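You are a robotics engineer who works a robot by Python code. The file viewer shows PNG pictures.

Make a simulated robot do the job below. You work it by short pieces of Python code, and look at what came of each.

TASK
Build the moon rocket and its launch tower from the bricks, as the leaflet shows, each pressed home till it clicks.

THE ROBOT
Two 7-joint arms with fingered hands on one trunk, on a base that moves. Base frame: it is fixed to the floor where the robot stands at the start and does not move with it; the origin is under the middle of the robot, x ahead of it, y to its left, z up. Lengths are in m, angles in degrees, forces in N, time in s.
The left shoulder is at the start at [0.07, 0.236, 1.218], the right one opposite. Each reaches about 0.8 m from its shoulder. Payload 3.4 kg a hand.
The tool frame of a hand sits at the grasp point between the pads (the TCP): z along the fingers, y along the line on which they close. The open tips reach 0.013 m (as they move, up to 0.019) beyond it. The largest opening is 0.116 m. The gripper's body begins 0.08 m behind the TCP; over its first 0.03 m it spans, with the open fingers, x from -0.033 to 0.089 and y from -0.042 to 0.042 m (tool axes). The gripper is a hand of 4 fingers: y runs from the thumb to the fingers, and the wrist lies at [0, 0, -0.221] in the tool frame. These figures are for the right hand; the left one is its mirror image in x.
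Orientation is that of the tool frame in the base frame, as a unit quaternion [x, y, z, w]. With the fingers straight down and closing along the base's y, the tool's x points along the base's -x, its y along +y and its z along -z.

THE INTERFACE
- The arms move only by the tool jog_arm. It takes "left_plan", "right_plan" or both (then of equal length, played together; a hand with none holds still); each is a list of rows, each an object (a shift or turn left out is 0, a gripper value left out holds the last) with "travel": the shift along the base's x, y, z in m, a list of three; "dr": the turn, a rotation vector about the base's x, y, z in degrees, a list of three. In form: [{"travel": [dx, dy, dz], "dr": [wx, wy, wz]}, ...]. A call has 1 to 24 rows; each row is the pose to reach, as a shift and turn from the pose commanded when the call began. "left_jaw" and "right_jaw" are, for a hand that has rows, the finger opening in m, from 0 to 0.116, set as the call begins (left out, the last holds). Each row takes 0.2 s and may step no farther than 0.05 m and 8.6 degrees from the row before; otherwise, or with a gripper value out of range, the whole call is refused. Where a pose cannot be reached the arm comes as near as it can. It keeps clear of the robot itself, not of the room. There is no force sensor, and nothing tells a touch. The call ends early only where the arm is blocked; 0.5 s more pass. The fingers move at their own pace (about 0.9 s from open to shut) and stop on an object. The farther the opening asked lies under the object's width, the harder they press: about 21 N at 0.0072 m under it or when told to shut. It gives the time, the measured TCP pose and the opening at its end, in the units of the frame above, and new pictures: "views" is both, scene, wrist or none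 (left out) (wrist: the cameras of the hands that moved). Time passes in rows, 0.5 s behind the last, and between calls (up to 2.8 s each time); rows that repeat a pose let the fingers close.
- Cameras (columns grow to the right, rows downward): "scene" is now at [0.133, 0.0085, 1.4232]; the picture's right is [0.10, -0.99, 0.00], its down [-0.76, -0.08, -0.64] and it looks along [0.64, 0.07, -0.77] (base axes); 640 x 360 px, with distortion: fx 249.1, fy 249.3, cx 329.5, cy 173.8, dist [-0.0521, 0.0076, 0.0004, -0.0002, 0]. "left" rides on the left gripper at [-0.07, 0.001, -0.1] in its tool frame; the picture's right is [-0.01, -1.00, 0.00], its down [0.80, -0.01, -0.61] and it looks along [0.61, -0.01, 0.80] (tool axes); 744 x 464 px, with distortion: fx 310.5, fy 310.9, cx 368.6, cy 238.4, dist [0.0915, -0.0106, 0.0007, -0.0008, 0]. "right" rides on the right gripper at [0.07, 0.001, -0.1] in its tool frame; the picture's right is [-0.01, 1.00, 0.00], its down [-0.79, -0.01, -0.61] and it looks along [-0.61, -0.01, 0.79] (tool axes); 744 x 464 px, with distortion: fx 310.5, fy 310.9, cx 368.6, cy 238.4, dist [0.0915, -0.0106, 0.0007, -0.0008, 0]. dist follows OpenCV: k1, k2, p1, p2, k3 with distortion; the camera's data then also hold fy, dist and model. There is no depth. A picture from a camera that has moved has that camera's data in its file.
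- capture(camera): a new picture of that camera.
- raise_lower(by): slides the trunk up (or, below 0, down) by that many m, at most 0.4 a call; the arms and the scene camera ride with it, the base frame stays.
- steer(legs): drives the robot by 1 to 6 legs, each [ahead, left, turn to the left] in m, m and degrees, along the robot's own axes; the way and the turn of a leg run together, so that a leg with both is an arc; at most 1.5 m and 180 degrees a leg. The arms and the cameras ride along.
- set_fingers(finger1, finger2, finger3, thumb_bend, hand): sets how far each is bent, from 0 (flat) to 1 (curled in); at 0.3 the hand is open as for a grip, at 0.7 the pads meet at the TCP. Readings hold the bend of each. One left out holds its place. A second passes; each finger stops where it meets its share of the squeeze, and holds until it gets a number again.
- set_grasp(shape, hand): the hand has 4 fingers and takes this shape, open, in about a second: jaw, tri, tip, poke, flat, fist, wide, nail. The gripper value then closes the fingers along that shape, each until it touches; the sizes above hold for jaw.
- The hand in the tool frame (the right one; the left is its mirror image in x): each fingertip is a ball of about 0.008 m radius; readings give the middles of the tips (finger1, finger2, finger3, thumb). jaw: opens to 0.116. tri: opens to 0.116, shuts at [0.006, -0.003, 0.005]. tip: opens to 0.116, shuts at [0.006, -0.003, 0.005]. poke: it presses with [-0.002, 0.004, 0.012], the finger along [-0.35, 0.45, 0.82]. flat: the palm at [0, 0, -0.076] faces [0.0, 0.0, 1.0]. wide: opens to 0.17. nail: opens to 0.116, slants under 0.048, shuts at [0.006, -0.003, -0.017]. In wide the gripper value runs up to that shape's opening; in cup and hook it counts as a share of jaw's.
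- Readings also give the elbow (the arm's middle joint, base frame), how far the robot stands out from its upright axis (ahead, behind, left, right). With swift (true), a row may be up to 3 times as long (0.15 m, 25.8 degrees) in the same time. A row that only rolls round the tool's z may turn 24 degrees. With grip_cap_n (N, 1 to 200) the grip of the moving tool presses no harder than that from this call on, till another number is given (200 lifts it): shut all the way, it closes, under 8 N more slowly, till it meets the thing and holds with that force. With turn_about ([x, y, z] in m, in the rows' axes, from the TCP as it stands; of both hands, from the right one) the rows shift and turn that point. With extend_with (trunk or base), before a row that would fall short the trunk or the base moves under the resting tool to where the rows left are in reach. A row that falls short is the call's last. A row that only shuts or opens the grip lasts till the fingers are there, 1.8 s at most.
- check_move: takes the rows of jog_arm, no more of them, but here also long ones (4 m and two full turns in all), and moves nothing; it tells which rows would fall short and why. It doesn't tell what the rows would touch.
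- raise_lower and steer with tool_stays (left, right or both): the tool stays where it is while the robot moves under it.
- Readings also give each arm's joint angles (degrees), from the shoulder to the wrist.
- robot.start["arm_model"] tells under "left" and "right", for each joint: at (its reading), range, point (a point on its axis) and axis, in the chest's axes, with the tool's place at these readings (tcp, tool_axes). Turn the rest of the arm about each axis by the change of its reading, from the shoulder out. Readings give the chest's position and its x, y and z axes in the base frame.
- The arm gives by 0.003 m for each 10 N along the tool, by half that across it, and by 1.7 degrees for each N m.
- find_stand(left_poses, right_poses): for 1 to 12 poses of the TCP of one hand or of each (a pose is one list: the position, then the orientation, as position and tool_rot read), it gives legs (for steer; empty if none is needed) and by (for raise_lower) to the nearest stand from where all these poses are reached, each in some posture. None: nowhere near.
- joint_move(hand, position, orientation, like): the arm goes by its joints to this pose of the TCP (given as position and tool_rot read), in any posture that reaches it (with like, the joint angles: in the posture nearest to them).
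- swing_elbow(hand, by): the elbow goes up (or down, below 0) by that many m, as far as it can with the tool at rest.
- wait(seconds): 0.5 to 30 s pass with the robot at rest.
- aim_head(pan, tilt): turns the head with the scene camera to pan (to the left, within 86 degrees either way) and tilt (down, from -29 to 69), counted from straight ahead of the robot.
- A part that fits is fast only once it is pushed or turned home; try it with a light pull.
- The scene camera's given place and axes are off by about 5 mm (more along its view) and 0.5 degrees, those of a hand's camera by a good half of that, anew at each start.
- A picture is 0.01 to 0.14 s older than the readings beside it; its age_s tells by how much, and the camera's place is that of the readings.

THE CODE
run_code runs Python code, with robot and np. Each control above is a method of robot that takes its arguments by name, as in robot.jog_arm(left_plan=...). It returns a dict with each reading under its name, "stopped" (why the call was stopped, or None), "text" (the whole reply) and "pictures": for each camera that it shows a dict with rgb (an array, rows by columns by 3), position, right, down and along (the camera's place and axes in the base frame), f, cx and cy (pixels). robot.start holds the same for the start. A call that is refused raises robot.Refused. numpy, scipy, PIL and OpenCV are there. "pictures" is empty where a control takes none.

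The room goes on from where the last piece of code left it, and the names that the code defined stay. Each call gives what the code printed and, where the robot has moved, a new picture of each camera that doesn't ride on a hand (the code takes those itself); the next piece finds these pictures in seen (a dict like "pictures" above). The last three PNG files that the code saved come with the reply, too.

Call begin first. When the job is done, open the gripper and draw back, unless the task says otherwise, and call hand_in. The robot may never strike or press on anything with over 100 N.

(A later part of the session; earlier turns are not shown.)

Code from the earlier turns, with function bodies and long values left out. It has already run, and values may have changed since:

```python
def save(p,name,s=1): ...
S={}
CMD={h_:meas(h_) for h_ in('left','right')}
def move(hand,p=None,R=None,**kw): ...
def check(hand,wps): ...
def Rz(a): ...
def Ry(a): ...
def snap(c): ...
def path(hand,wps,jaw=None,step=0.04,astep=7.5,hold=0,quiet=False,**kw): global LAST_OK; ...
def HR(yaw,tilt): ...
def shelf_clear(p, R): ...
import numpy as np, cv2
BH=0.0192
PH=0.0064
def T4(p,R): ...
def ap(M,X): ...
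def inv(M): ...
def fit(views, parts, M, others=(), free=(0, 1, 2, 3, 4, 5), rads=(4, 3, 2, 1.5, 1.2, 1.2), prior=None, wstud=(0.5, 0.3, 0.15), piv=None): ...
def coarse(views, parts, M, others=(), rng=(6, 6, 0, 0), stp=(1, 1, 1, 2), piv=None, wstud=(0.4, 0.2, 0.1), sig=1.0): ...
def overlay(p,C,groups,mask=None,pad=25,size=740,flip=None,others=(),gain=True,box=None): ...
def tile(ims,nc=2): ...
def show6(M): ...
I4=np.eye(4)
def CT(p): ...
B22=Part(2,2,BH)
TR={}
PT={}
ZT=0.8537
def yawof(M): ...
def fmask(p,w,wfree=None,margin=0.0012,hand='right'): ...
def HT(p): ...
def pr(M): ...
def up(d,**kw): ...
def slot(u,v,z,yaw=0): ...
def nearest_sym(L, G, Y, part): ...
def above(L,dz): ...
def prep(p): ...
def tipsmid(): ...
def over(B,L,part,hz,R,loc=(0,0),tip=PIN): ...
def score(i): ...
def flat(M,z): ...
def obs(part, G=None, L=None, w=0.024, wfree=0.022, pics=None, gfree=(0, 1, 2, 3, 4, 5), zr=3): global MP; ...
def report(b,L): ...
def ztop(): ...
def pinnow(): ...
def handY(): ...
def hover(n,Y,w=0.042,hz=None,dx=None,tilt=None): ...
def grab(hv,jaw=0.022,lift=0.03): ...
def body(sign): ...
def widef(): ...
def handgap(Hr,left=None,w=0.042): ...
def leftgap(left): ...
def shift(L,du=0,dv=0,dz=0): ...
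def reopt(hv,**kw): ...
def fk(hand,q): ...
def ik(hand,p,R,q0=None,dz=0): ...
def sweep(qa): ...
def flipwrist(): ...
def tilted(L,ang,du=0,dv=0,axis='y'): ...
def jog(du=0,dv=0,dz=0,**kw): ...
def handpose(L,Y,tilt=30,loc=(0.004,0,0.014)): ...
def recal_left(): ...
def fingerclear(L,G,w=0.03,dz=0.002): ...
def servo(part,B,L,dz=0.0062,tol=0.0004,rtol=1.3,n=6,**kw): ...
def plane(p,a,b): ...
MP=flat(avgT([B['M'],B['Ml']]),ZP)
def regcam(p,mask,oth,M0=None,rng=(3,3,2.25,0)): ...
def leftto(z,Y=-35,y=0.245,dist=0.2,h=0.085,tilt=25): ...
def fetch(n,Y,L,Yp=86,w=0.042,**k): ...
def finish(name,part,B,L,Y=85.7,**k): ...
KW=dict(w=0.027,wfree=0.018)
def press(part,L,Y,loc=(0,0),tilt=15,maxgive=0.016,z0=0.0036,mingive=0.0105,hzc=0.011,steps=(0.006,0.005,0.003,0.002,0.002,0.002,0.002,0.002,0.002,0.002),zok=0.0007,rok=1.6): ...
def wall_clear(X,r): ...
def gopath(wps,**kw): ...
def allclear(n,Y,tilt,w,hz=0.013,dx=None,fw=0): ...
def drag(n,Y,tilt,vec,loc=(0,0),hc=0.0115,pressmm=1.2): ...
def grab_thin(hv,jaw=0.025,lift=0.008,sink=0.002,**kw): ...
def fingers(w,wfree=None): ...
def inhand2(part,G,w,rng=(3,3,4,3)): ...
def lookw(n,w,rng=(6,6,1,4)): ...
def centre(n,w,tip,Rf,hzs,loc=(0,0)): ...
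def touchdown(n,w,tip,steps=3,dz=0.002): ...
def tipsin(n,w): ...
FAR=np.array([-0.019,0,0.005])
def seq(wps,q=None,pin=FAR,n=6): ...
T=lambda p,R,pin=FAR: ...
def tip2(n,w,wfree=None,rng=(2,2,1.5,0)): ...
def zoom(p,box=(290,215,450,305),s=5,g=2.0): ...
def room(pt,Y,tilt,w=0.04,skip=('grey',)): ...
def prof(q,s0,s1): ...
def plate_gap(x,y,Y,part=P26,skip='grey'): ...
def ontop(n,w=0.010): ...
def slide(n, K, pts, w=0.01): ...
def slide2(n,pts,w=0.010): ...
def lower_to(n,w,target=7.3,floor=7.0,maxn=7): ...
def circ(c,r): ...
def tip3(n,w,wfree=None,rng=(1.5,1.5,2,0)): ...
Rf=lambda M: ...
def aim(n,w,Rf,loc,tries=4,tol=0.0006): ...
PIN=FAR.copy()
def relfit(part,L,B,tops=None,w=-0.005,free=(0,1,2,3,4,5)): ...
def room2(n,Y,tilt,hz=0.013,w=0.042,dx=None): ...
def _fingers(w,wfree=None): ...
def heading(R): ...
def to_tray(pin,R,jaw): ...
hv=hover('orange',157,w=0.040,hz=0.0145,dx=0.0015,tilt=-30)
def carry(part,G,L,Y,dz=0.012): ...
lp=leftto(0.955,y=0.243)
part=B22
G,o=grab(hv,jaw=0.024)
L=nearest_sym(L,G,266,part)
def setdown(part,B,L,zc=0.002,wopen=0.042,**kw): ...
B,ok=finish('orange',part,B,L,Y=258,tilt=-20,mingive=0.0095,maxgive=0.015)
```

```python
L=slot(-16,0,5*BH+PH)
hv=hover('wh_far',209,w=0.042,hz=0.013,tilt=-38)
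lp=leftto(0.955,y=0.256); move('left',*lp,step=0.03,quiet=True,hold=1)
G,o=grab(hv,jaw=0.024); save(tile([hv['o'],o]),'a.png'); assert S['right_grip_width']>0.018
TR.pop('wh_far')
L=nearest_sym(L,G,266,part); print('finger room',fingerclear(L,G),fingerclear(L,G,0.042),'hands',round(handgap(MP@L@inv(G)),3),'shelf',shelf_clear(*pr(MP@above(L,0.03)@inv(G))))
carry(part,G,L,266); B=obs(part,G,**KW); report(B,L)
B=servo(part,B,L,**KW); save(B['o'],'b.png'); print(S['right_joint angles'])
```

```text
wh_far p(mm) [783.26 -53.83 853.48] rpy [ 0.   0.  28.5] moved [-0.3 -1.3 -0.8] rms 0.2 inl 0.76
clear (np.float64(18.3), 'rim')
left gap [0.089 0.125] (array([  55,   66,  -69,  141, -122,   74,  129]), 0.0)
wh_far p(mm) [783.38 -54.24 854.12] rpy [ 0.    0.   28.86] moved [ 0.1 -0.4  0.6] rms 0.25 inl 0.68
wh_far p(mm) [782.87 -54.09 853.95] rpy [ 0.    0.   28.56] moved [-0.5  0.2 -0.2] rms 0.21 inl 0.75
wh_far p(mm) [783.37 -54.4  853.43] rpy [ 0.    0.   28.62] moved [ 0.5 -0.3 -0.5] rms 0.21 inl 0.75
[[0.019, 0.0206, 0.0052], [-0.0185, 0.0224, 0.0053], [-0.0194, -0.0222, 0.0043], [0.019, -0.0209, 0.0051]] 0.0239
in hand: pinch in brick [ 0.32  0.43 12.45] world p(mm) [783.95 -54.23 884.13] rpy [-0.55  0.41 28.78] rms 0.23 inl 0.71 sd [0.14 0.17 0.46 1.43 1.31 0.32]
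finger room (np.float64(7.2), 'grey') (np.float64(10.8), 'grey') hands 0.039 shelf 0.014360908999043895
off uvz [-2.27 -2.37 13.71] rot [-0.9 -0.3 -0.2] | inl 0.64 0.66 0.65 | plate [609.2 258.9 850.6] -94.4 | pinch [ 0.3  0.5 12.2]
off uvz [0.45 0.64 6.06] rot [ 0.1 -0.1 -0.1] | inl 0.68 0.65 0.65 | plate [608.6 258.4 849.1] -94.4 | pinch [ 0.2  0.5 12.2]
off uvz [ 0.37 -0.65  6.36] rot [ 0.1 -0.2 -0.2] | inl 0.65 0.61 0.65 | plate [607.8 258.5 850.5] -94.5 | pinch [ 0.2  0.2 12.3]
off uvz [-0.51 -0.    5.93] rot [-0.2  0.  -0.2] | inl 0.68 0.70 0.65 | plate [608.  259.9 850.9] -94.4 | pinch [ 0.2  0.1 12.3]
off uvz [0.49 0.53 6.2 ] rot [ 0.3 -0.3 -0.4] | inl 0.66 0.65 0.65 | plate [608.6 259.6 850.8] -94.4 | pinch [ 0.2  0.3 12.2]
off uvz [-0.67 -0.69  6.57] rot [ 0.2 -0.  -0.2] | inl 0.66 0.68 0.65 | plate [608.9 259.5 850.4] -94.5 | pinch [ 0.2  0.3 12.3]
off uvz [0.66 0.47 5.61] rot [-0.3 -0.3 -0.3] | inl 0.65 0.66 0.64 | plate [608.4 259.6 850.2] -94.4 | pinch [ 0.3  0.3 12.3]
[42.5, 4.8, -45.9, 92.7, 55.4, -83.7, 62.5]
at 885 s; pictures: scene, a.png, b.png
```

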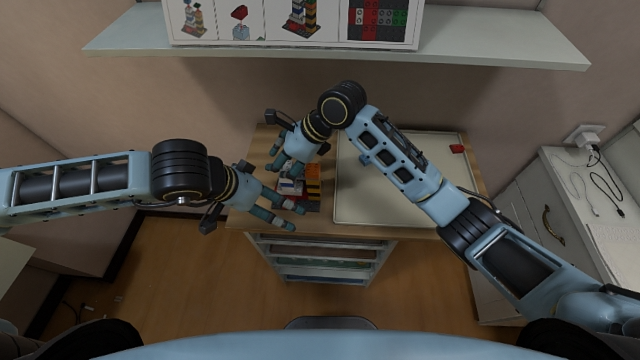

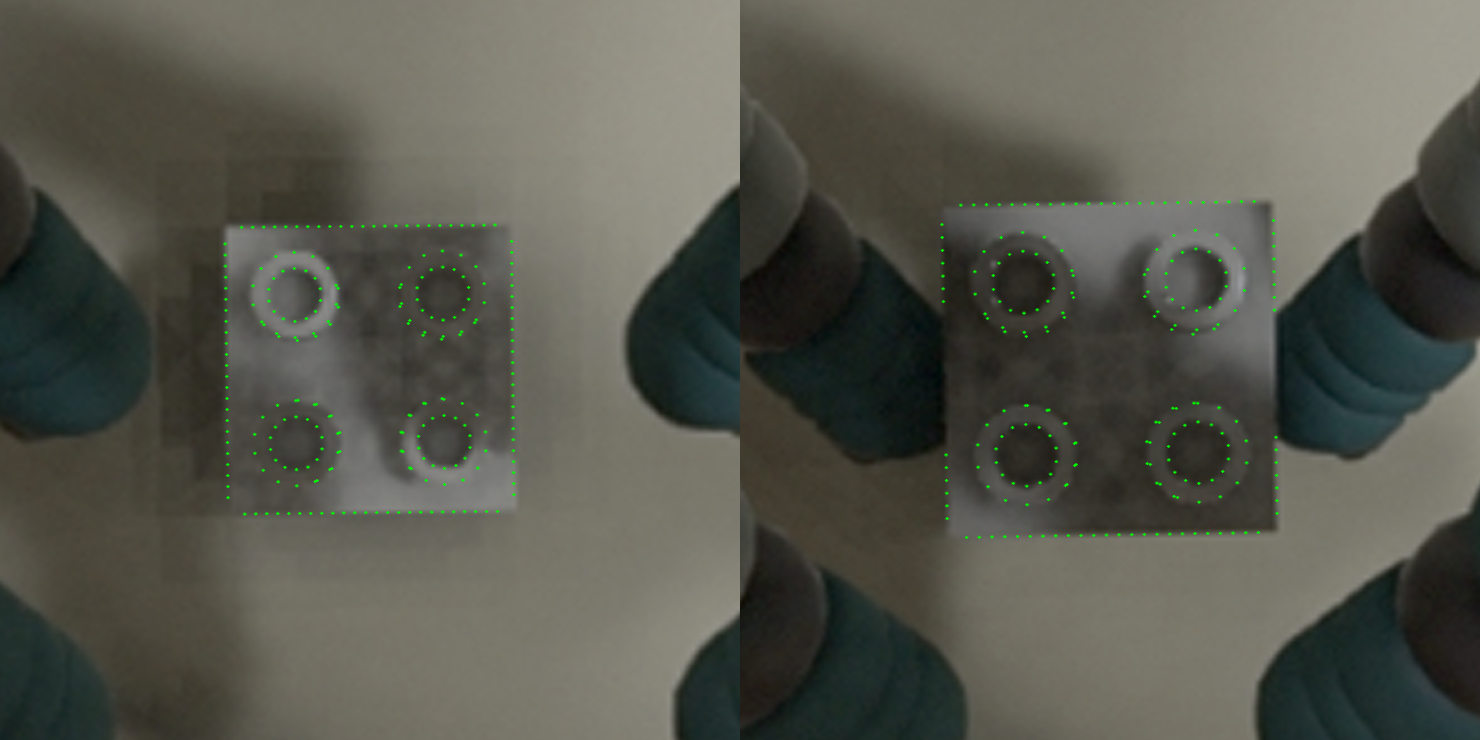

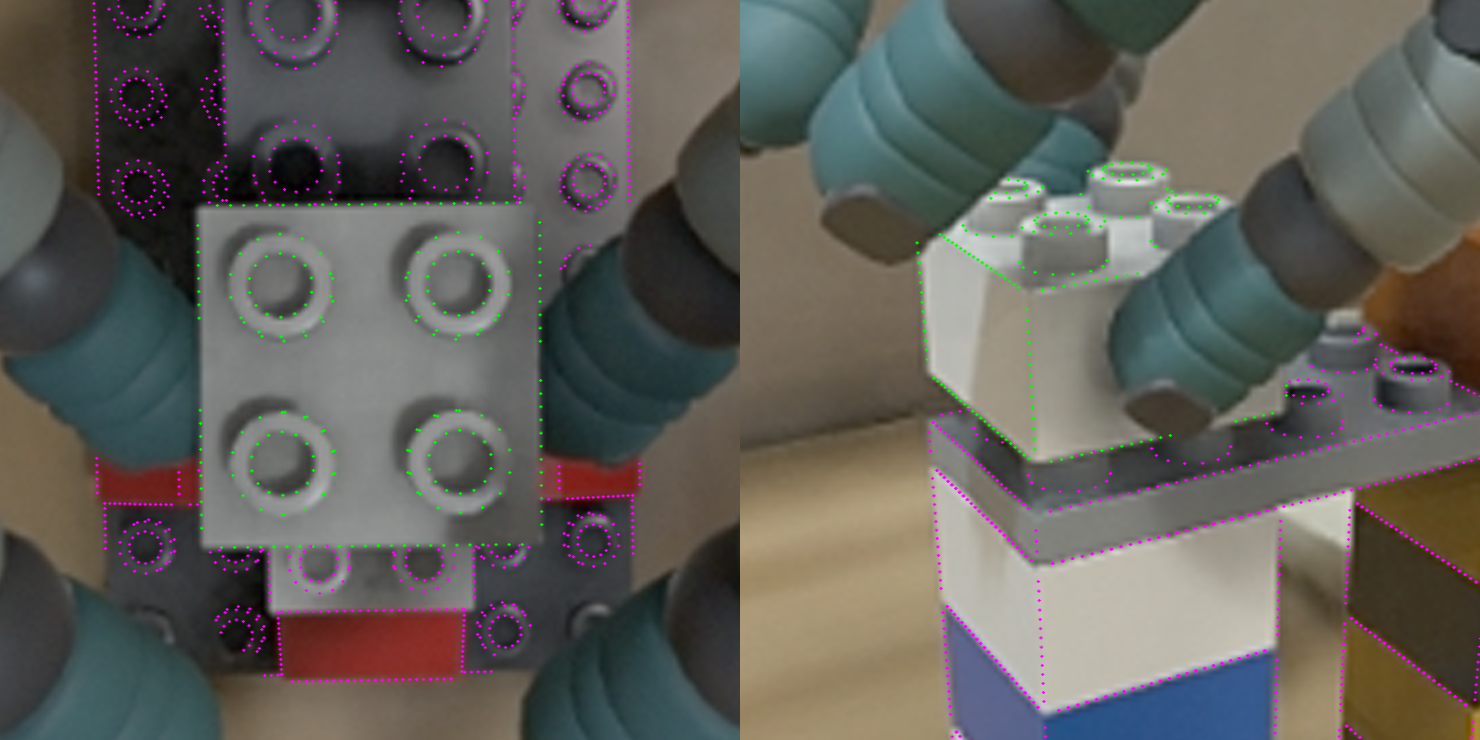

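```python
jog(-0.25,-0.2,0); B=obs(part,B['G'],zr=1.5,**KW); report(B,L)
locu=lambda L,du: tuple(L[:2,:2].T@np.array([du,0]))
B,ok=finish('white4',part,B,L,Y=258,tilt=-20,mingive=0.0095,maxgive=0.015,loc=locu(L,0.0012)); print(S['right_joint angles'],shelf_clear(*CMD['right']))
```

```text
off uvz [ 0.61 -0.3   5.98] rot [-0.3 -0.3 -0.3] | inl 0.62 0.66 0.65 | plate [608.4 259.3 850.5] -94.4 | pinch [ 0.3  0.2 12.4]
off uvz [ 0.61 -0.3   5.98] rot [-0.3 -0.3 -0.3] | inl 0.62 0.66 0.65 | plate [608.4 259.3 850.5] -94.4 | pinch [ 0.3  0.2 12.4]
off uvz [0.01 0.17 3.43] rot [ 0.6  0.2 -0.1] | inl 0.68 0.67 0.66 | plate [607.5 257.9 849.8] -94.6 | pinch [ 0.2  0.3 12.1]
off uvz [-0.2  -0.13  3.74] rot [ 0.1 -1.  -0.2] | inl 0.73 0.69 0.64 | plate [608.5 257.6 849.6] -94.8 | pinch [ 0.5  0.  40.8]
off uvz [-0.22 -0.21  3.68] rot [ 0.1 -0.5 -0.3] | inl 0.69 0.76 0.64 | plate [608.9 256.9 849.7] -94.7 | pinch [ 0.2  2.3 38.7]
off uvz [-0.14 -0.04  3.69] rot [ 0.4 -0.8 -0.3] | inl 0.69 0.76 0.66 | plate [607.9 256.8 850.2] -94.7 | pinch [-1.7 -0.5 33.3]
 dep 9 give [1.4 0.5 2.8] off uvz [-0.18 -0.09  0.98] rot [-1.4  0.  -0.4] | inl 0.72 0.75 0.65 | plate [608.  256.8 849.8] -94.8 | pinch [-0.3  0.  29.7]
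 dep 14 give [1.  0.4 7.6] off uvz [-0.13 -0.09  0.04] rot [-0.  -0.1 -0.2] | inl 0.75 0.72 0.65 | plate [607.8 256.8 850.5] -94.7 | pinch [-0.3 -0.4 29.6]
 dep 17 give [ 1.1  0.3 10.3] off uvz [-0.11 -0.08  0.01] rot [-0.1 -0.1 -0.1] | inl 0.75 0.73 0.65 | plate [607.7 257.  850.6] -94.7 | pinch [-0.2 -0.6 29.3]
off uvz [-0.01  0.15 -0.09] rot [ 0.8 -0.5 -0.6] | inl 0.65 0.77 0.65 | plate [608.2 256.2 849.5] -94.9 | pinch [-0.8 -0.4 48.5]
HOME
[55.2, -4.0, -50.9, 84.1, 49.6, -99.6, 77.0] 0.019206022475951434
at 898 s; pictures: scene, b.png
```

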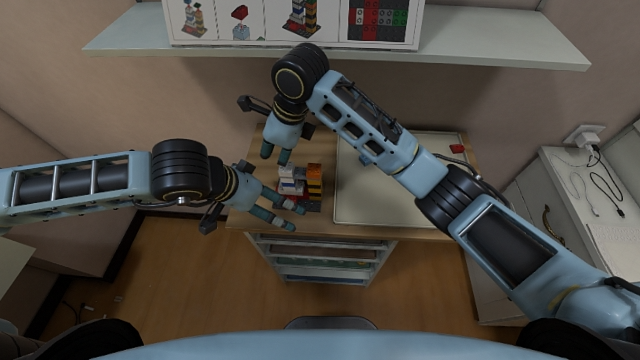

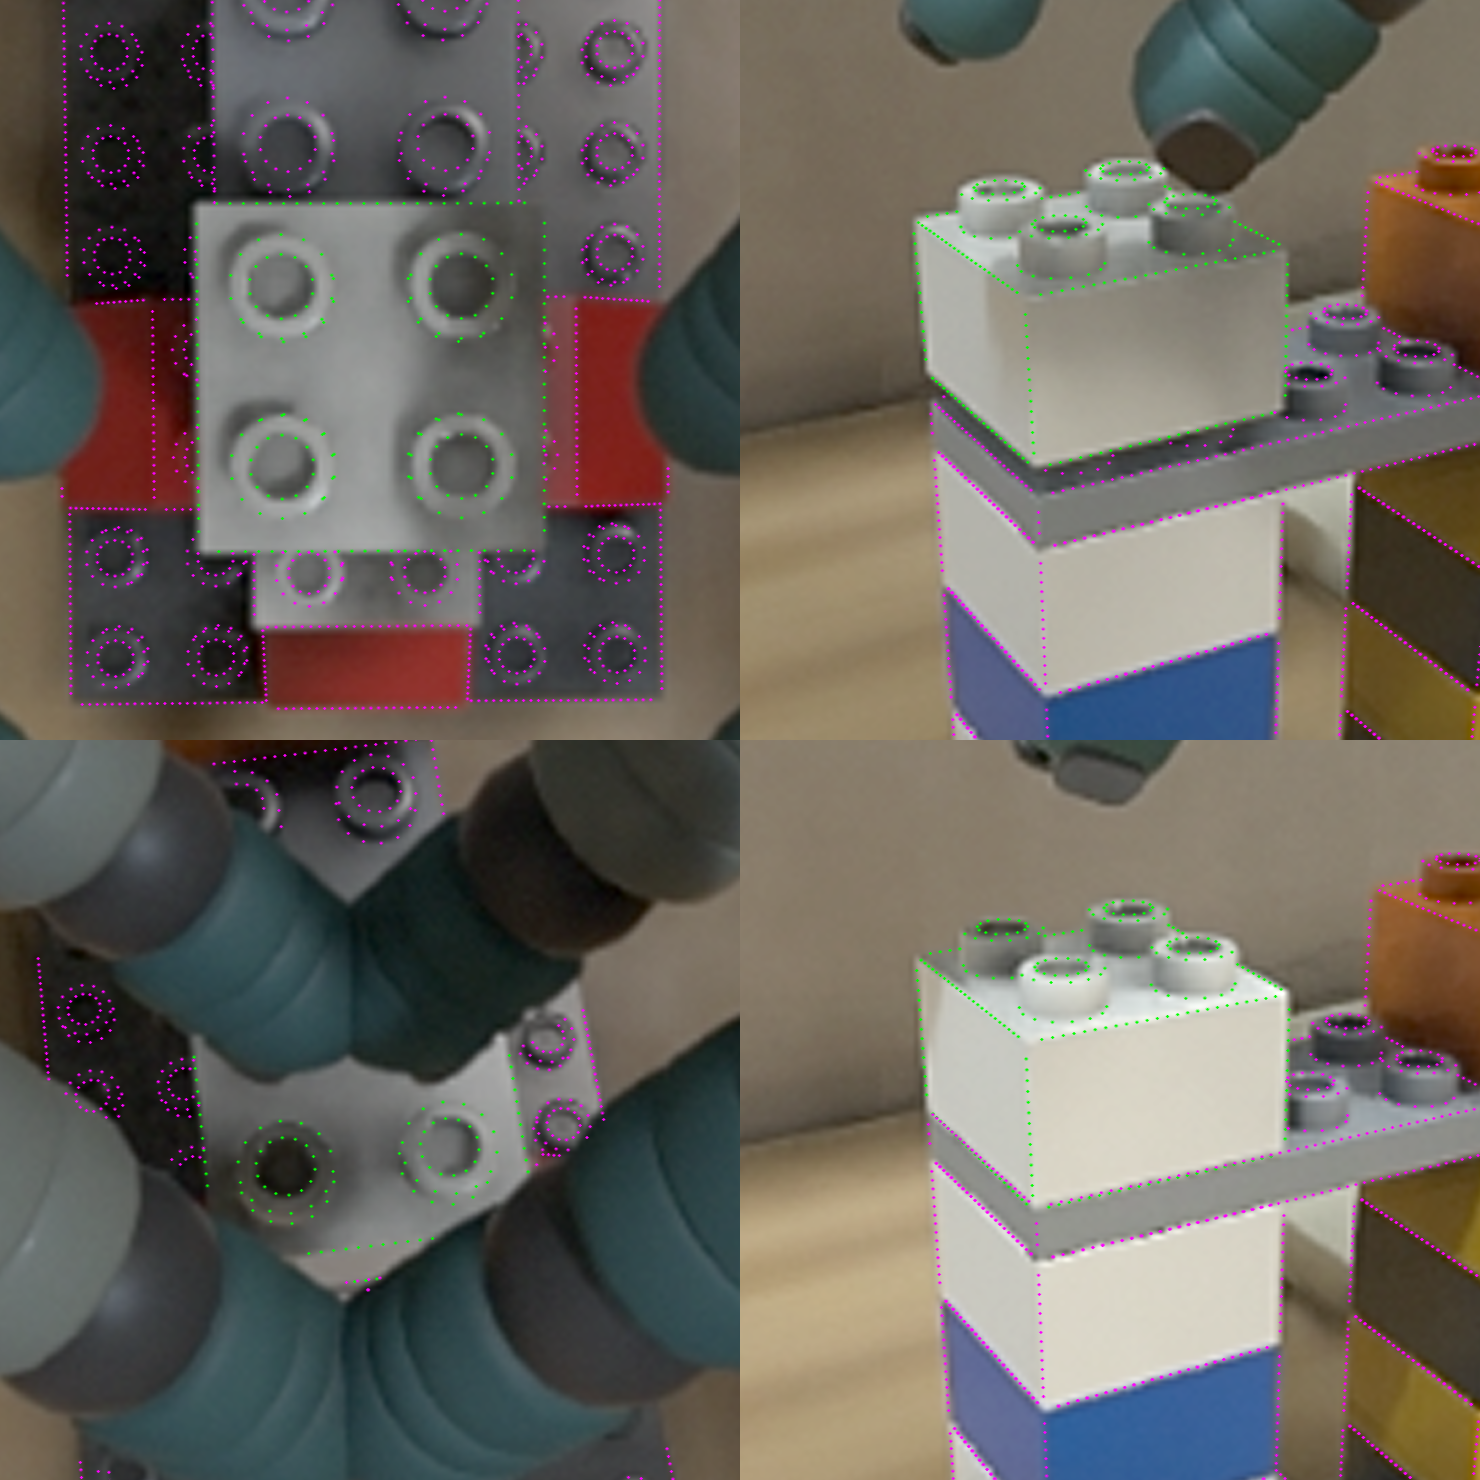

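```python
n='green'; TR[n]=TR[n]@T4((0,0,0),Rz(90)); TR[n][2,3]=ZT; print(show6(TR[n]))
TF=-58; Rf=lambda M: HR(yawof(M)+180,TF)
pg=ap(TR[n],np.array([[0,0,0.04]]))[0]; room(pg-[0,0,0.032],91,58,skip=('green',)); room((0.615,0.135,ZT+0.006),87,78.5,skip=('green',))
r=check('right',[T((0.60,0.13,1.0),HR(260,-38)),T((0.61,0.06,0.95),HR(265,-38)),T(pg,Rf(TR[n])),T(pg-[0,0,0.032],Rf(TR[n]))])
to_tray(pg,Rf(TR[n]),0.040); print(S['right_joint angles'])
centre(n,0.040,FAR,Rf,[0.025,0.013,0.013,0.013])
p,C,m,M=lower_to(n,0.040,8.7,8.3); save(overlay(p,C,[[(PT[n],M)]],m,pad=60),'a.png')
```

```text
p(mm) [631.56 -86.24 853.7 ] rpy [ 0.    0.   90.87]
[ 0.632 -0.086  0.862] 91 58 {'lblue': 116.8, 'slD': 85.5} rim 55.1 wall 129 (array([ 31,  47, -36,  63, 115, -83, -10]), 0.0)
[0.615 0.135 0.86 ] 87 78.5 {'lblue': 28.4, 'slD': 134.7} rim 11.0 wall 168 (array([ 15,  19, -21,  73, 103, -72,  -5]), 0.0)
every row is in reach
right fingertips at the last pose, as now bent (base frame): [[0.635, -0.065, 0.896], [0.635, -0.086, 0.864], [0.626, -0.086, 0.864], [0.626, -0.066, 0.896]]
[22.5, 37.4, -9.4, 71.4, 96.6, -95.0, -0.6]
  tip in part [ 2.6  1.3 44.9] p(mm) [633.12 -87.07 853.1 ] rpy [ 0.    0.   90.81] 0.71
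  tip in part [-1.7  0.6 24.5] p(mm) [632.86 -87.1  852.8 ] rpy [ 0.    0.   90.84] 0.73
  tip in part [ 0.5  0.6 11.9] p(mm) [633.4  -87.22 852.94] rpy [ 0.    0.   90.58] 0.75
  tip in part [ 0.1  0.4 12. ] p(mm) [632.86 -87.51 853.37] rpy [ 0.    0.   90.53] 0.72
nominal [-0.3  0.2 12.5] tips [[-1.1, -28.0, 12.0], [-0.7, 28.0, 12.9]] give [-2.3  0.2  2. ] inl 0.7 z 853.5
nominal [-0.8  0.1  9.6] tips [[-1.6, -28.1, 9.1], [-1.1, 27.9, 9.9]] give [-1.8  0.1  2.5] inl 0.77 z 853.5
nominal [-1.1  0.1  9.5] tips [[-1.9, -28.1, 9.1], [-1.5, 27.9, 9.8]] give [-1.8 -0.1  3.1] inl 0.74 z 853.1
nominal [-0.8 -0.   9.1] tips [[-1.6, -28.2, 8.7], [-1.1, 27.8, 9.3]] give [-0.6 -0.   3. ] inl 0.76 z 852.6
nominal [-0.7 -0.   8.9] tips [[-1.5, -28.2, 8.6], [-1.1, 27.8, 9.2]] give [-0.6  0.1  3.7] inl 0.75 z 852.7
nominal [-1.1  0.1  9.3] tips [[-1.8, -27.9, 9.7], [-1.3, 27.5, 9.3]] give [-0.6 -0.2  4.5] inl 0.73 z 852.0
nominal [-0.9  0.2  9.1] tips [[-1.6, -27.8, 9.5], [-1.1, 27.6, 9.2]] give [-0.8 -0.1  5.3] inl 0.71 z 852.1
at 909 s; pictures: scene, a.png
```

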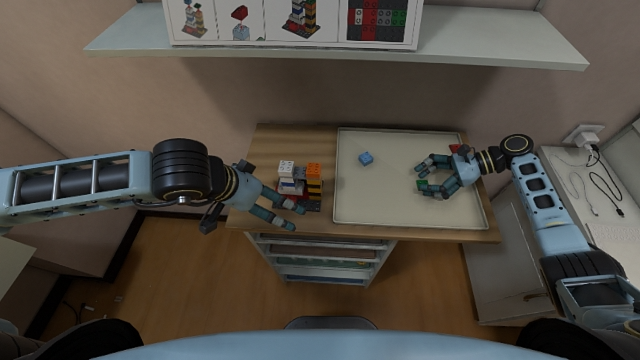

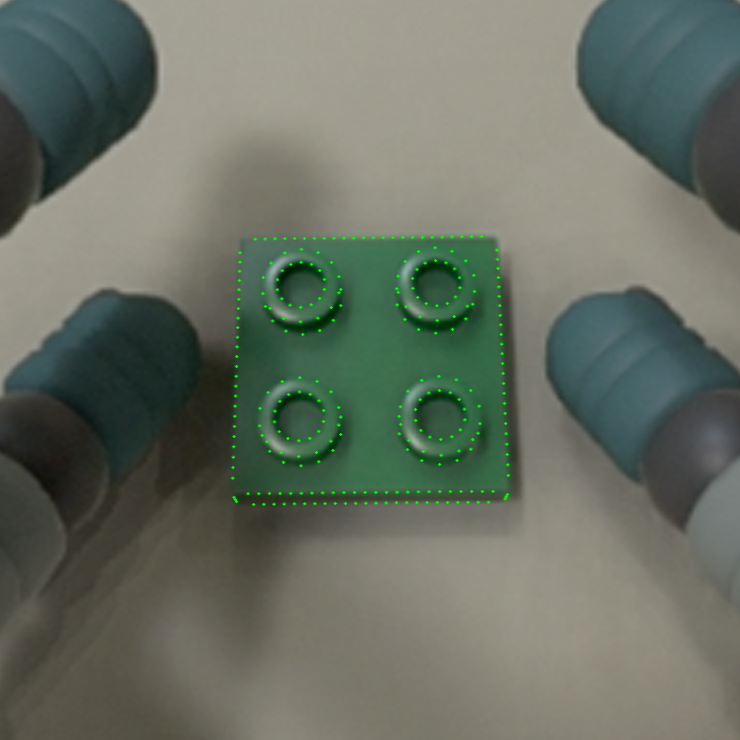

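```python
up(0.003,quiet=True,hold=1)
move('right',jaw=0.026,hold=6,quiet=True); tip2(n,0.027,0.026,rng=(3,3,1.5,0)); print(S['right_fingertips'])
o1=slide2(n,[(0.628,-0.02,88)],0.026); o2=slide2(n,[(0.62,0.06,87)],0.026); o3=slide2(n,[(0.615,0.125,86.8)],0.026)
save(tile([o1,o3]),'a.png'); save(snap('right'),'b.png',1.5)
```

```text
nominal [-0.2  0.3  8.9] tips [[0.5, -21.4, 9.0], [-0.2, 20.8, 9.5]] give [-0.2  0.4  3.4] inl 0.74 z 852.9
[[0.0193, 0.0206, 0.0055], [-0.0186, 0.0217, 0.0056], [-0.0184, -0.0205, 0.0046], [0.0188, -0.0211, 0.0053]]
p(mm) [627.92 -20.91 852.4 ] rpy [ 0.    0.   88.08] 0.74 tip [0.4 0.3 9.7] give [-0.6 -0.9  3.7] [17.2, 31.8, -12.1, 78.1, 91.3, -85.4, 3.6]
p(mm) [619.61  59.78 853.1 ] rpy [ 0.   0.  86.9] 0.71 tip [0.7 0.2 9.2] give [-0.9 -1.   4.4] [14.7, 26.2, -16.9, 86.6, 85.2, -78.0, 12.3]
p(mm) [616.36 124.51 853.19] rpy [ 0.    0.   86.55] 0.74 tip [1.1 0.4 9.2] give [ 0.4 -0.9  4.3] [15.4, 20.6, -22.4, 89.1, 78.6, -72.8, 18.5]
at 919 s; pictures: scene, a.png, b.png
```

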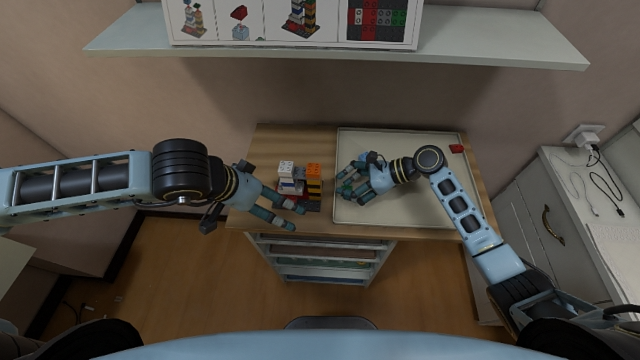

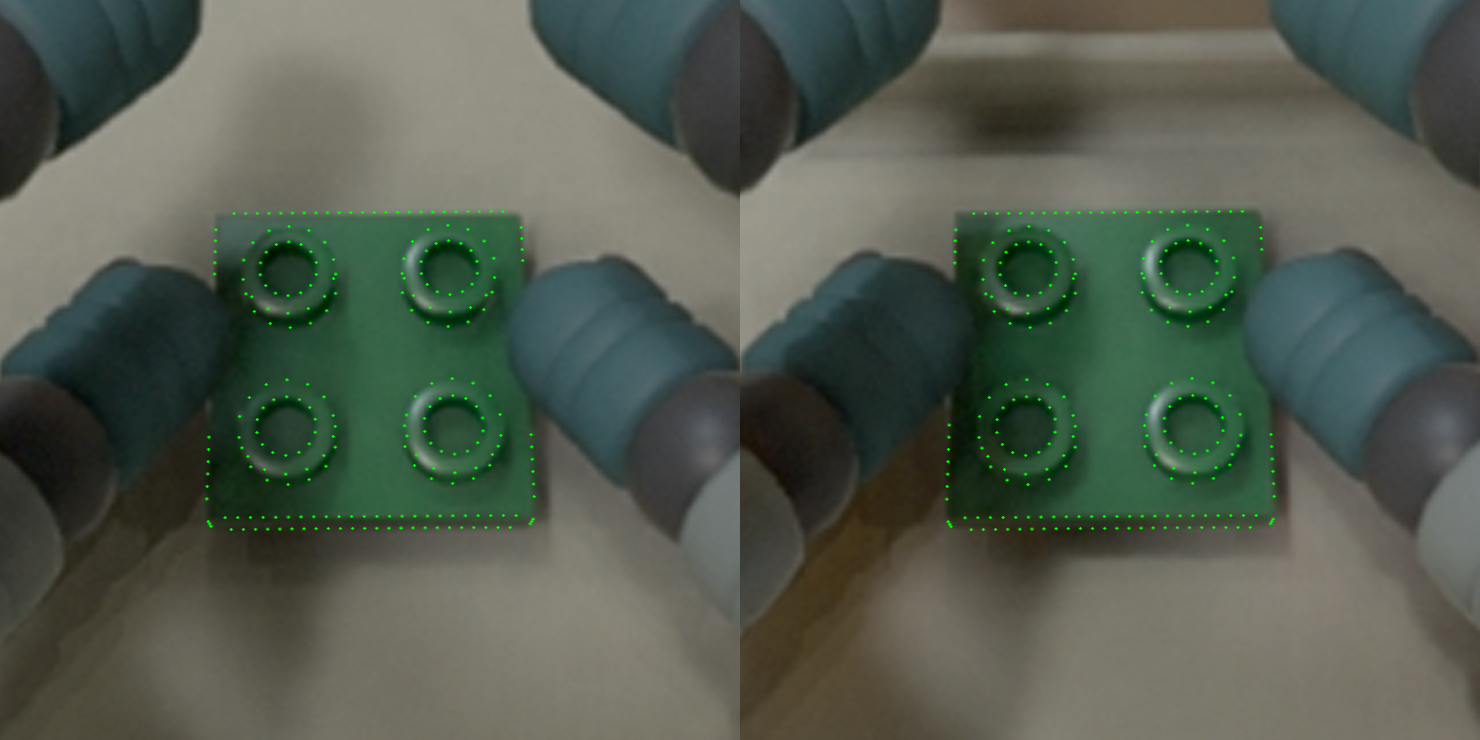

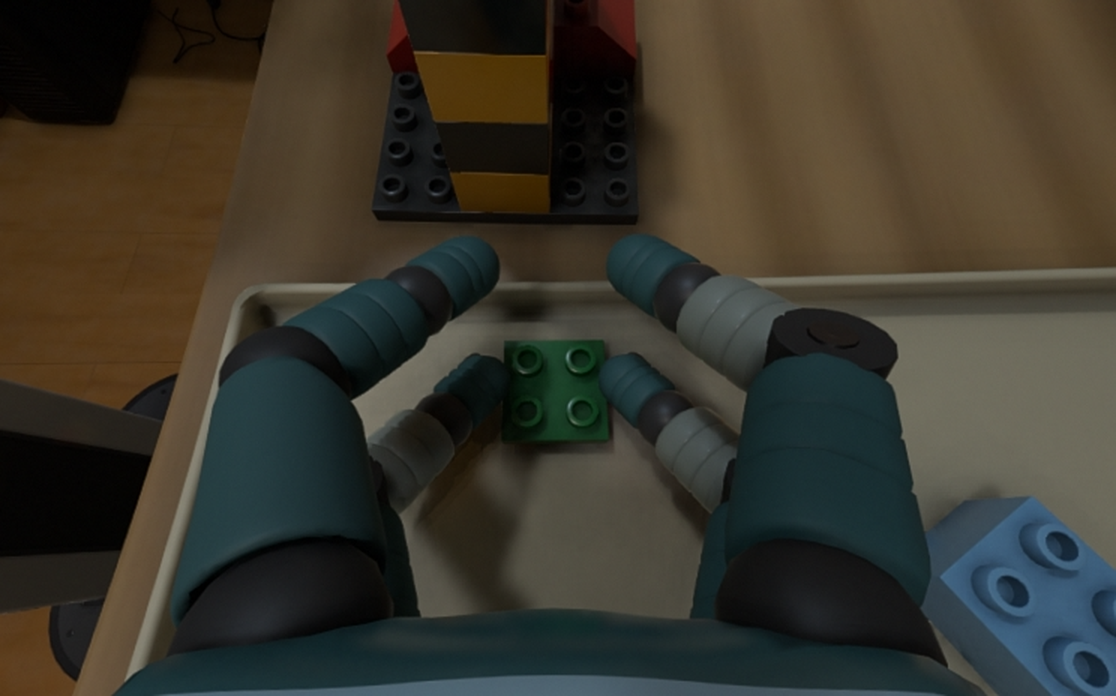

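```python
def rimedge(p,cols,rows):
    C=CT(p); g=p['rgb'].astype(float); out=[]
    for col in cols:
        colr=(g[rows[0]:rows[1],col-2:col+3,0]/g[rows[0]:rows[1],col-2:col+3,2]).mean(1); r=rows[0]+np.argmin(np.diff(colr))+0.5
        uv=cv2.undistortPoints(np.array([[[col,r]]],np.float64),np.array([[310.5,0,368.6],[0,310.9,238.4],[0,0,1]]),np.array([0.0915,-0.0106,0.0007,-0.0008,0]))[0,0]
        d=C[:3,:3]@np.r_[uv,1]; out.append(C[:3,3]+d*(0.8655-C[2,3])/d[2])
    return np.array(out)
move('right',jaw=0.040,hold=3,quiet=True); up(0.008,quiet=True)
p,C,m,M=tip2(n,0.04); E=rimedge(p,(345,360,375,390,560,620),(160,200)); print(np.round(E,4)); print('rim outer edge in part frame',np.round(ap(inv(M),E)*1e3,1))
TF=-78.5
centre(n,0.040,FAR,Rf,[0.020,0.014,0.014,0.014],loc=(0,0))
print(S['right_joint angles'],S['right_elbow'],np.array(S['right_position'])-CMD['right'][0])
for dz in(0.004,0.0025,0.0015,0.001):
    up(-dz,hold=1,quiet=True); p,C,m,M=tip2(n,0.04)
save(overlay(p,C,[[(PT[n],M)]],m,pad=60),'a.png')
```

```text
nominal [ 1.9  1.9 13.9] tips [[2.0, -26.9, 13.8], [1.9, 31.5, 14.3]] give [-2.8  2.2  0.7] inl 0.76 z 853.1
[[0.6044 0.1634 0.8655]
 [0.6116 0.1595 0.8655]
 [0.6189 0.159  0.8655]
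 [0.6263 0.1585 0.8655]
 [0.7071 0.1542 0.8655]
 [0.7336 0.153  0.8655]]
rim outer edge in part frame [[  36.5   13.2   12.4]
 [  33.1    5.8   12.4]
 [  33.    -1.6   12.4]
 [  32.9   -9.    12.4]
 [  33.4  -89.8   12.4]
 [  33.7 -116.4   12.4]]
  tip in part [ 1.9  1.9 13.9] p(mm) [615.41 126.13 853.11] rpy [ 0.    0.   86.63] 0.75
  tip in part [-1.5 -0.7 21.2] p(mm) [615.34 126.16 853.04] rpy [ 0.    0.   86.74] 0.74
  tip in part [ 0.3 -0.4 13.2] p(mm) [615.43 126.3  852.83] rpy [ 0.    0.   86.67] 0.72
[13.0, 15.4, -14.1, 75.6, 97.0, -77.1, -2.3] [0.3068, -0.1344, 0.9812] [-0.0005  0.0009  0.0015]
nominal [ 0.3 -0.3  9.2] tips [[0.4, -28.4, 9.6], [-0.1, 29.3, 9.7]] give [-0.8  0.6  1.5] inl 0.72 z 853.2
nominal [ 0.5 -0.2  7.5] tips [[0.6, -28.3, 7.9], [0.1, 29.4, 8.0]] give [-2.2  0.6  1.7] inl 0.78 z 852.5
nominal [ 0.4 -0.   7. ] tips [[0.5, -28.1, 7.5], [0.3, 28.6, 7.2]] give [-2.4  0.4  2.7] inl 0.79 z 852.3
nominal [0.5 0.  6.9] tips [[0.5, -28.1, 7.4], [0.3, 28.6, 7.0]] give [-2.1  1.4  3.1] inl 0.78 z 852.1
at 925 s; pictures: scene, a.png
```

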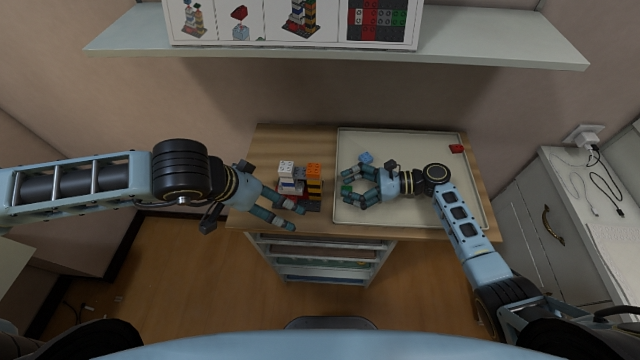

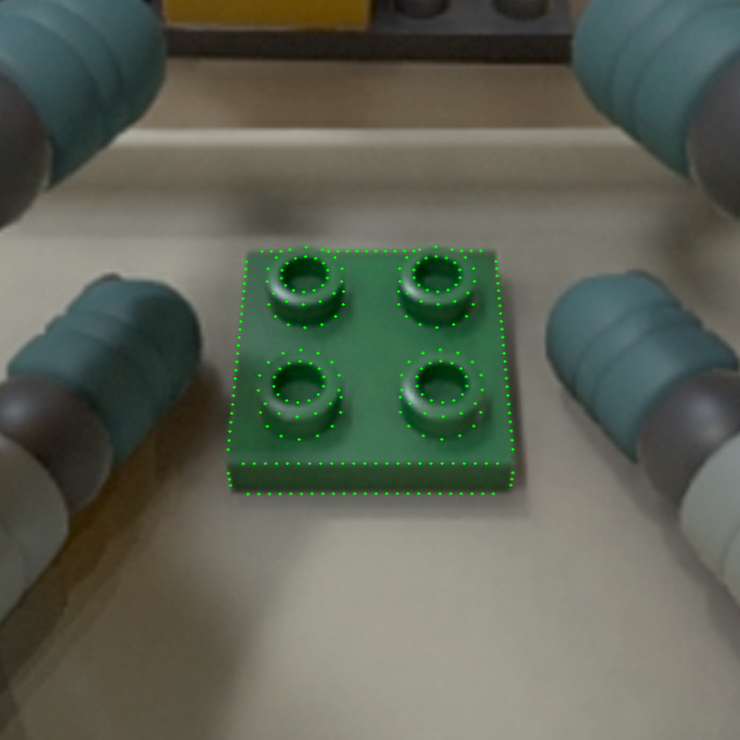

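```python
up(-0.0007,quiet=True)
move('right',jaw=0.0275,hold=6,quiet=True); print(S['right_fingertips'])
p,C,m,M=tip3(n,0.028); M0=M.copy()
up(0.003,step=0.0015,quiet=True); p,C,m,M=tip3(n,0.028)
up(0.004,step=0.002,quiet=True); TR[n][2,3]+=0.002; p,C,m,M=tip3(n,0.028,rng=(2,2,4,0))
h=ap(inv(M)@HT(p),FAR[None])[0][2]; o1=overlay(p,C,[[(PT[n],M)]],m,pad=60)
if h<0.009 and M[2,3]>ZT+0.002:
    c0=CMD['right'][0].copy(); fw=Rz(86.7).apply([1,0,0]); rise=M0[2,3]+0.0155-M[2,3]; adv=0.017-(M[:3,3]-M0[:3,3])@fw
    path('right',[(c0+[0,0,rise]+fw*0.006,None,0.007),(c0+[0,0,rise]+fw*adv,None,0.007)],quiet=True)
    TR[n][:3,3]+=[0,0,rise]+fw*adv; p,C,m,M=tip3(n,0.028,rng=(2,2,3,0)); print('advance',(M[:3,3]-M0[:3,3])@fw*1e3,'rise',(M[2,3]-M0[2,3])*1e3)
save(tile([o1,overlay(p,C,[[(PT[n],M)]],m,pad=60)]),'a.png')
```

```text
[[0.019, 0.0218, 0.004], [-0.0191, 0.0224, 0.0051], [-0.0183, -0.0214, 0.0046], [0.0195, -0.022, 0.0043]]
t 927.5 tip [-0.4  0.5  7.6] y [ 22.4 -21.4] give 5.3 inl 0.67 p(mm) [617.07 126.8  852.81] rpy [-0.17 -0.81 86.89]
t 928.5 tip [ 0.4 -0.8  8.1] y [ 21.2 -23.3] give 2.0 inl 0.71 p(mm) [614.82 126.75 851.8 ] rpy [-0.62 -1.52 86.26]
t 929.3 tip [ 0.2 -0.   7.9] y [ 21.9 -23.3] give 0.9 inl 0.76 p(mm) [616.62 127.4  855.24] rpy [-0.31 -1.04 87.08]
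at 929 s; pictures: scene, a.png
```

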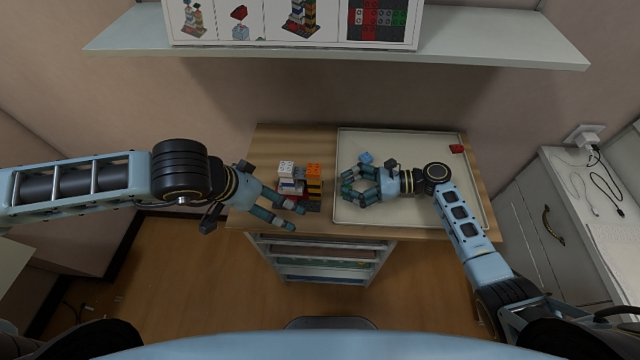

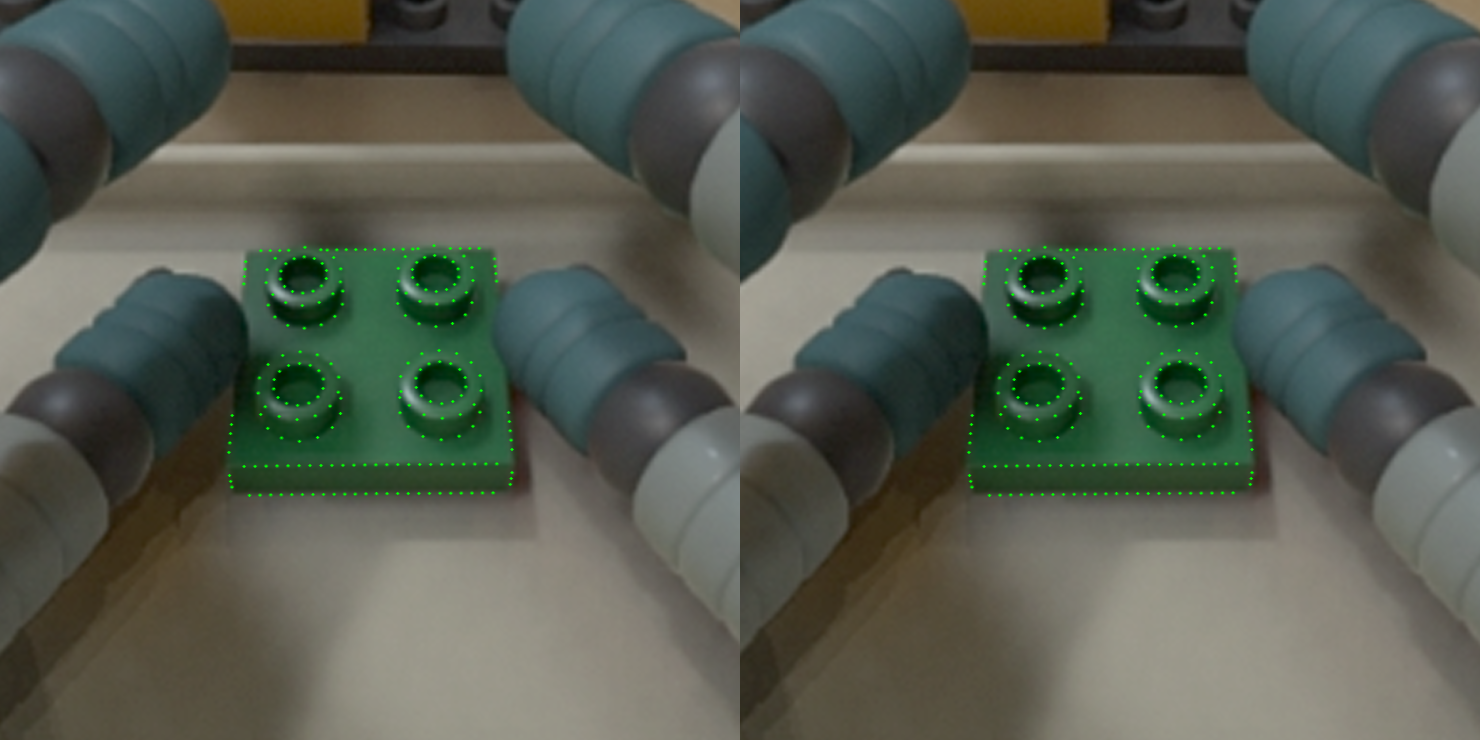

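```python
p,C,m,M=tip3(n,0.028)
c0=CMD['right'][0].copy(); fw=Rz(86.7).apply([1,0,0]); Z0=0.8523; rise=Z0+0.0152-M[2,3]; P0=np.array([0.6155,0.1263,Z0]); adv=0.0175-(M[:3,3]-P0)@fw
path('right',[(c0+[0,0,rise]+fw*0.006,None,0.007),(c0+[0,0,rise]+fw*adv,None,0.007)],quiet=True)
TR[n][:3,3]+=np.array([0,0,rise])+fw*adv; p,C,m,M=tip3(n,0.028,rng=(2,2,3,0)); print('advance',(M[:3,3]-P0)@fw*1e3,'rise',(M[2,3]-Z0)*1e3)
o1=overlay(p,C,[[(PT[n],M)]],m,pad=60); os_=[o1]
if M[2,3]-Z0>0.0125:
    def pitchfit(n,w,angs):
        p=snap('right'); C=CT(p); m=fmask(p,w); v=[(p,C,m)]; it=[(PT[n],I4)]; best=None; pin=ap(HT(p),FAR[None])[0]
        for a_ in angs:
            Rw=Rz(yawof(TR[n]))*Ry(-a_); W=T4(pin-Rw.apply([0,0,0.0075]),Rw)
            W=coarse(v,it,W,rng=(2,2,2,0),stp=(0.67,0.67,0.67,2)); W,inf=fit(v,it,W,rads=(3,2,1.5,1.2,1.2),piv=(0,0,0.006))
            if best is None or inf['inl']>best[0]: best=(inf['inl'],W)
        TR[n]=M=best[1]; print('tip',np.round(ap(inv(M),pin[None])[0]*1e3,1),round(best[0],2),show6(M),'pin',np.round((pin-P0)@fw*1e3,1),np.round((pin[2]-ZT)*1e3,1),np.round((np.array(S['right_position'])-CMD['right'][0])[2]*1e3,1))
        return p,C,m,M
    up(-(M[2,3]-Z0-0.0085),step=0.0035,quiet=True); p,C,m,M=pitchfit(n,0.028,(0,10,18,26)); os_.append(overlay(p,C,[[(PT[n],M)]],m,pad=60))
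save(tile(os_),'a.png')
```

```text
t 929.3 tip [0.1 0.1 8. ] y [ 21.9 -23.3] give 0.9 inl 0.74 p(mm) [616.71 127.2  855.27] rpy [-0.16 -1.02 87.22]
t 930.6 tip [0.7 0.  7.9] y [ 21.9 -22.3] give 2.0 inl 0.73 p(mm) [616.93 142.87 868.56] rpy [-0.42 -0.3  86.57]
advance 16.620273228658 rise 16.261244784413933
tip [1.4 0.5 7.1] 0.75 p(mm) [617.35 143.43 861.07] rpy [  0.21 -18.91  86.26] pin 16.3 14.6 1.9
at 932 s; pictures: scene, a.png
```

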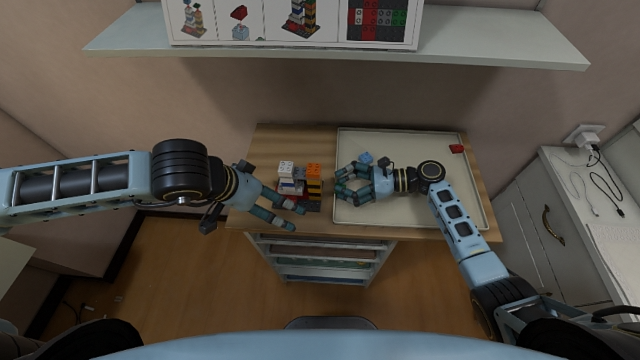

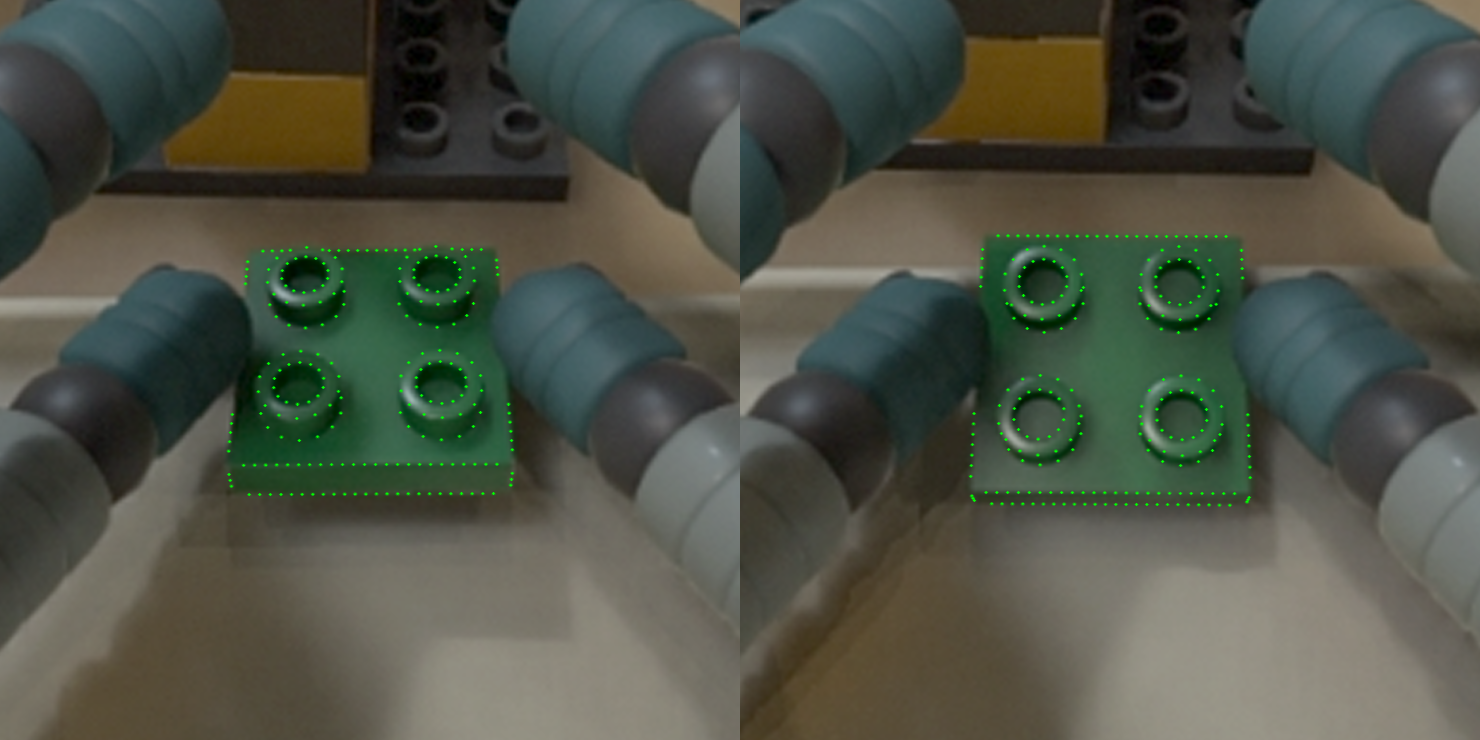

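```python
def pf(n,w,da=(0,4)):
    p=snap('right'); C=CT(p); m=fmask(p,w); v=[(p,C,m)]; it=[(PT[n],I4)]; best=None; pin=ap(HT(p),FAR[None])[0]
    for a_ in da:
        W=TR[n]@T4((0,0,0),Ry(-a_))
        W=coarse(v,it,W,rng=(2,2,2,0),stp=(0.67,0.67,0.67,2)); W,inf=fit(v,it,W,rads=(3,2,1.5,1.2,1.2),piv=(0,0,0.006))
        if best is None or inf['inl']>best[0]: best=(inf['inl'],W)
    TR[n]=M=best[1]; print('tip',np.round(ap(inv(M),pin[None])[0]*1e3,1),round(best[0],2),show6(M),'pin',np.round((pin-P0)@fw*1e3,1),np.round((pin[2]-ZT)*1e3,1),'give',np.round((np.array(S['right_position'])-CMD['right'][0])[2]*1e3,1),[t[1] for t in S['right_fingertips'][1:3]])
    return p,C,m,M
os_=[]
for i in range(3):
    up(-0.0017,quiet=True); p,C,m,M=pf(n,0.028); os_.append(overlay(p,C,[[(PT[n],M)]],m,pad=60))
save(tile([os_[0],os_[2]]),'a.png')
```

```text
tip [0.9 0.4 8.9] 0.63 p(mm) [617.58 146.74 858.69] rpy [ -0.6  -29.53  86.76] pin 17.0 13.2 give 1.9 [0.0217, -0.0216]
tip [0.  0.3 7.4] 0.59 p(mm) [617.23 146.51 858.99] rpy [ -0.72 -30.12  86.22] pin 16.6 11.7 give 2.5 [0.0217, -0.0216]
tip [-0.4  0.2  7. ] 0.64 p(mm) [617.37 147.75 858.32] rpy [ -1.2  -30.39  86.71] pin 17.6 10.5 give 2.2 [0.0219, -0.0222]
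at 934 s; pictures: scene, a.png
```

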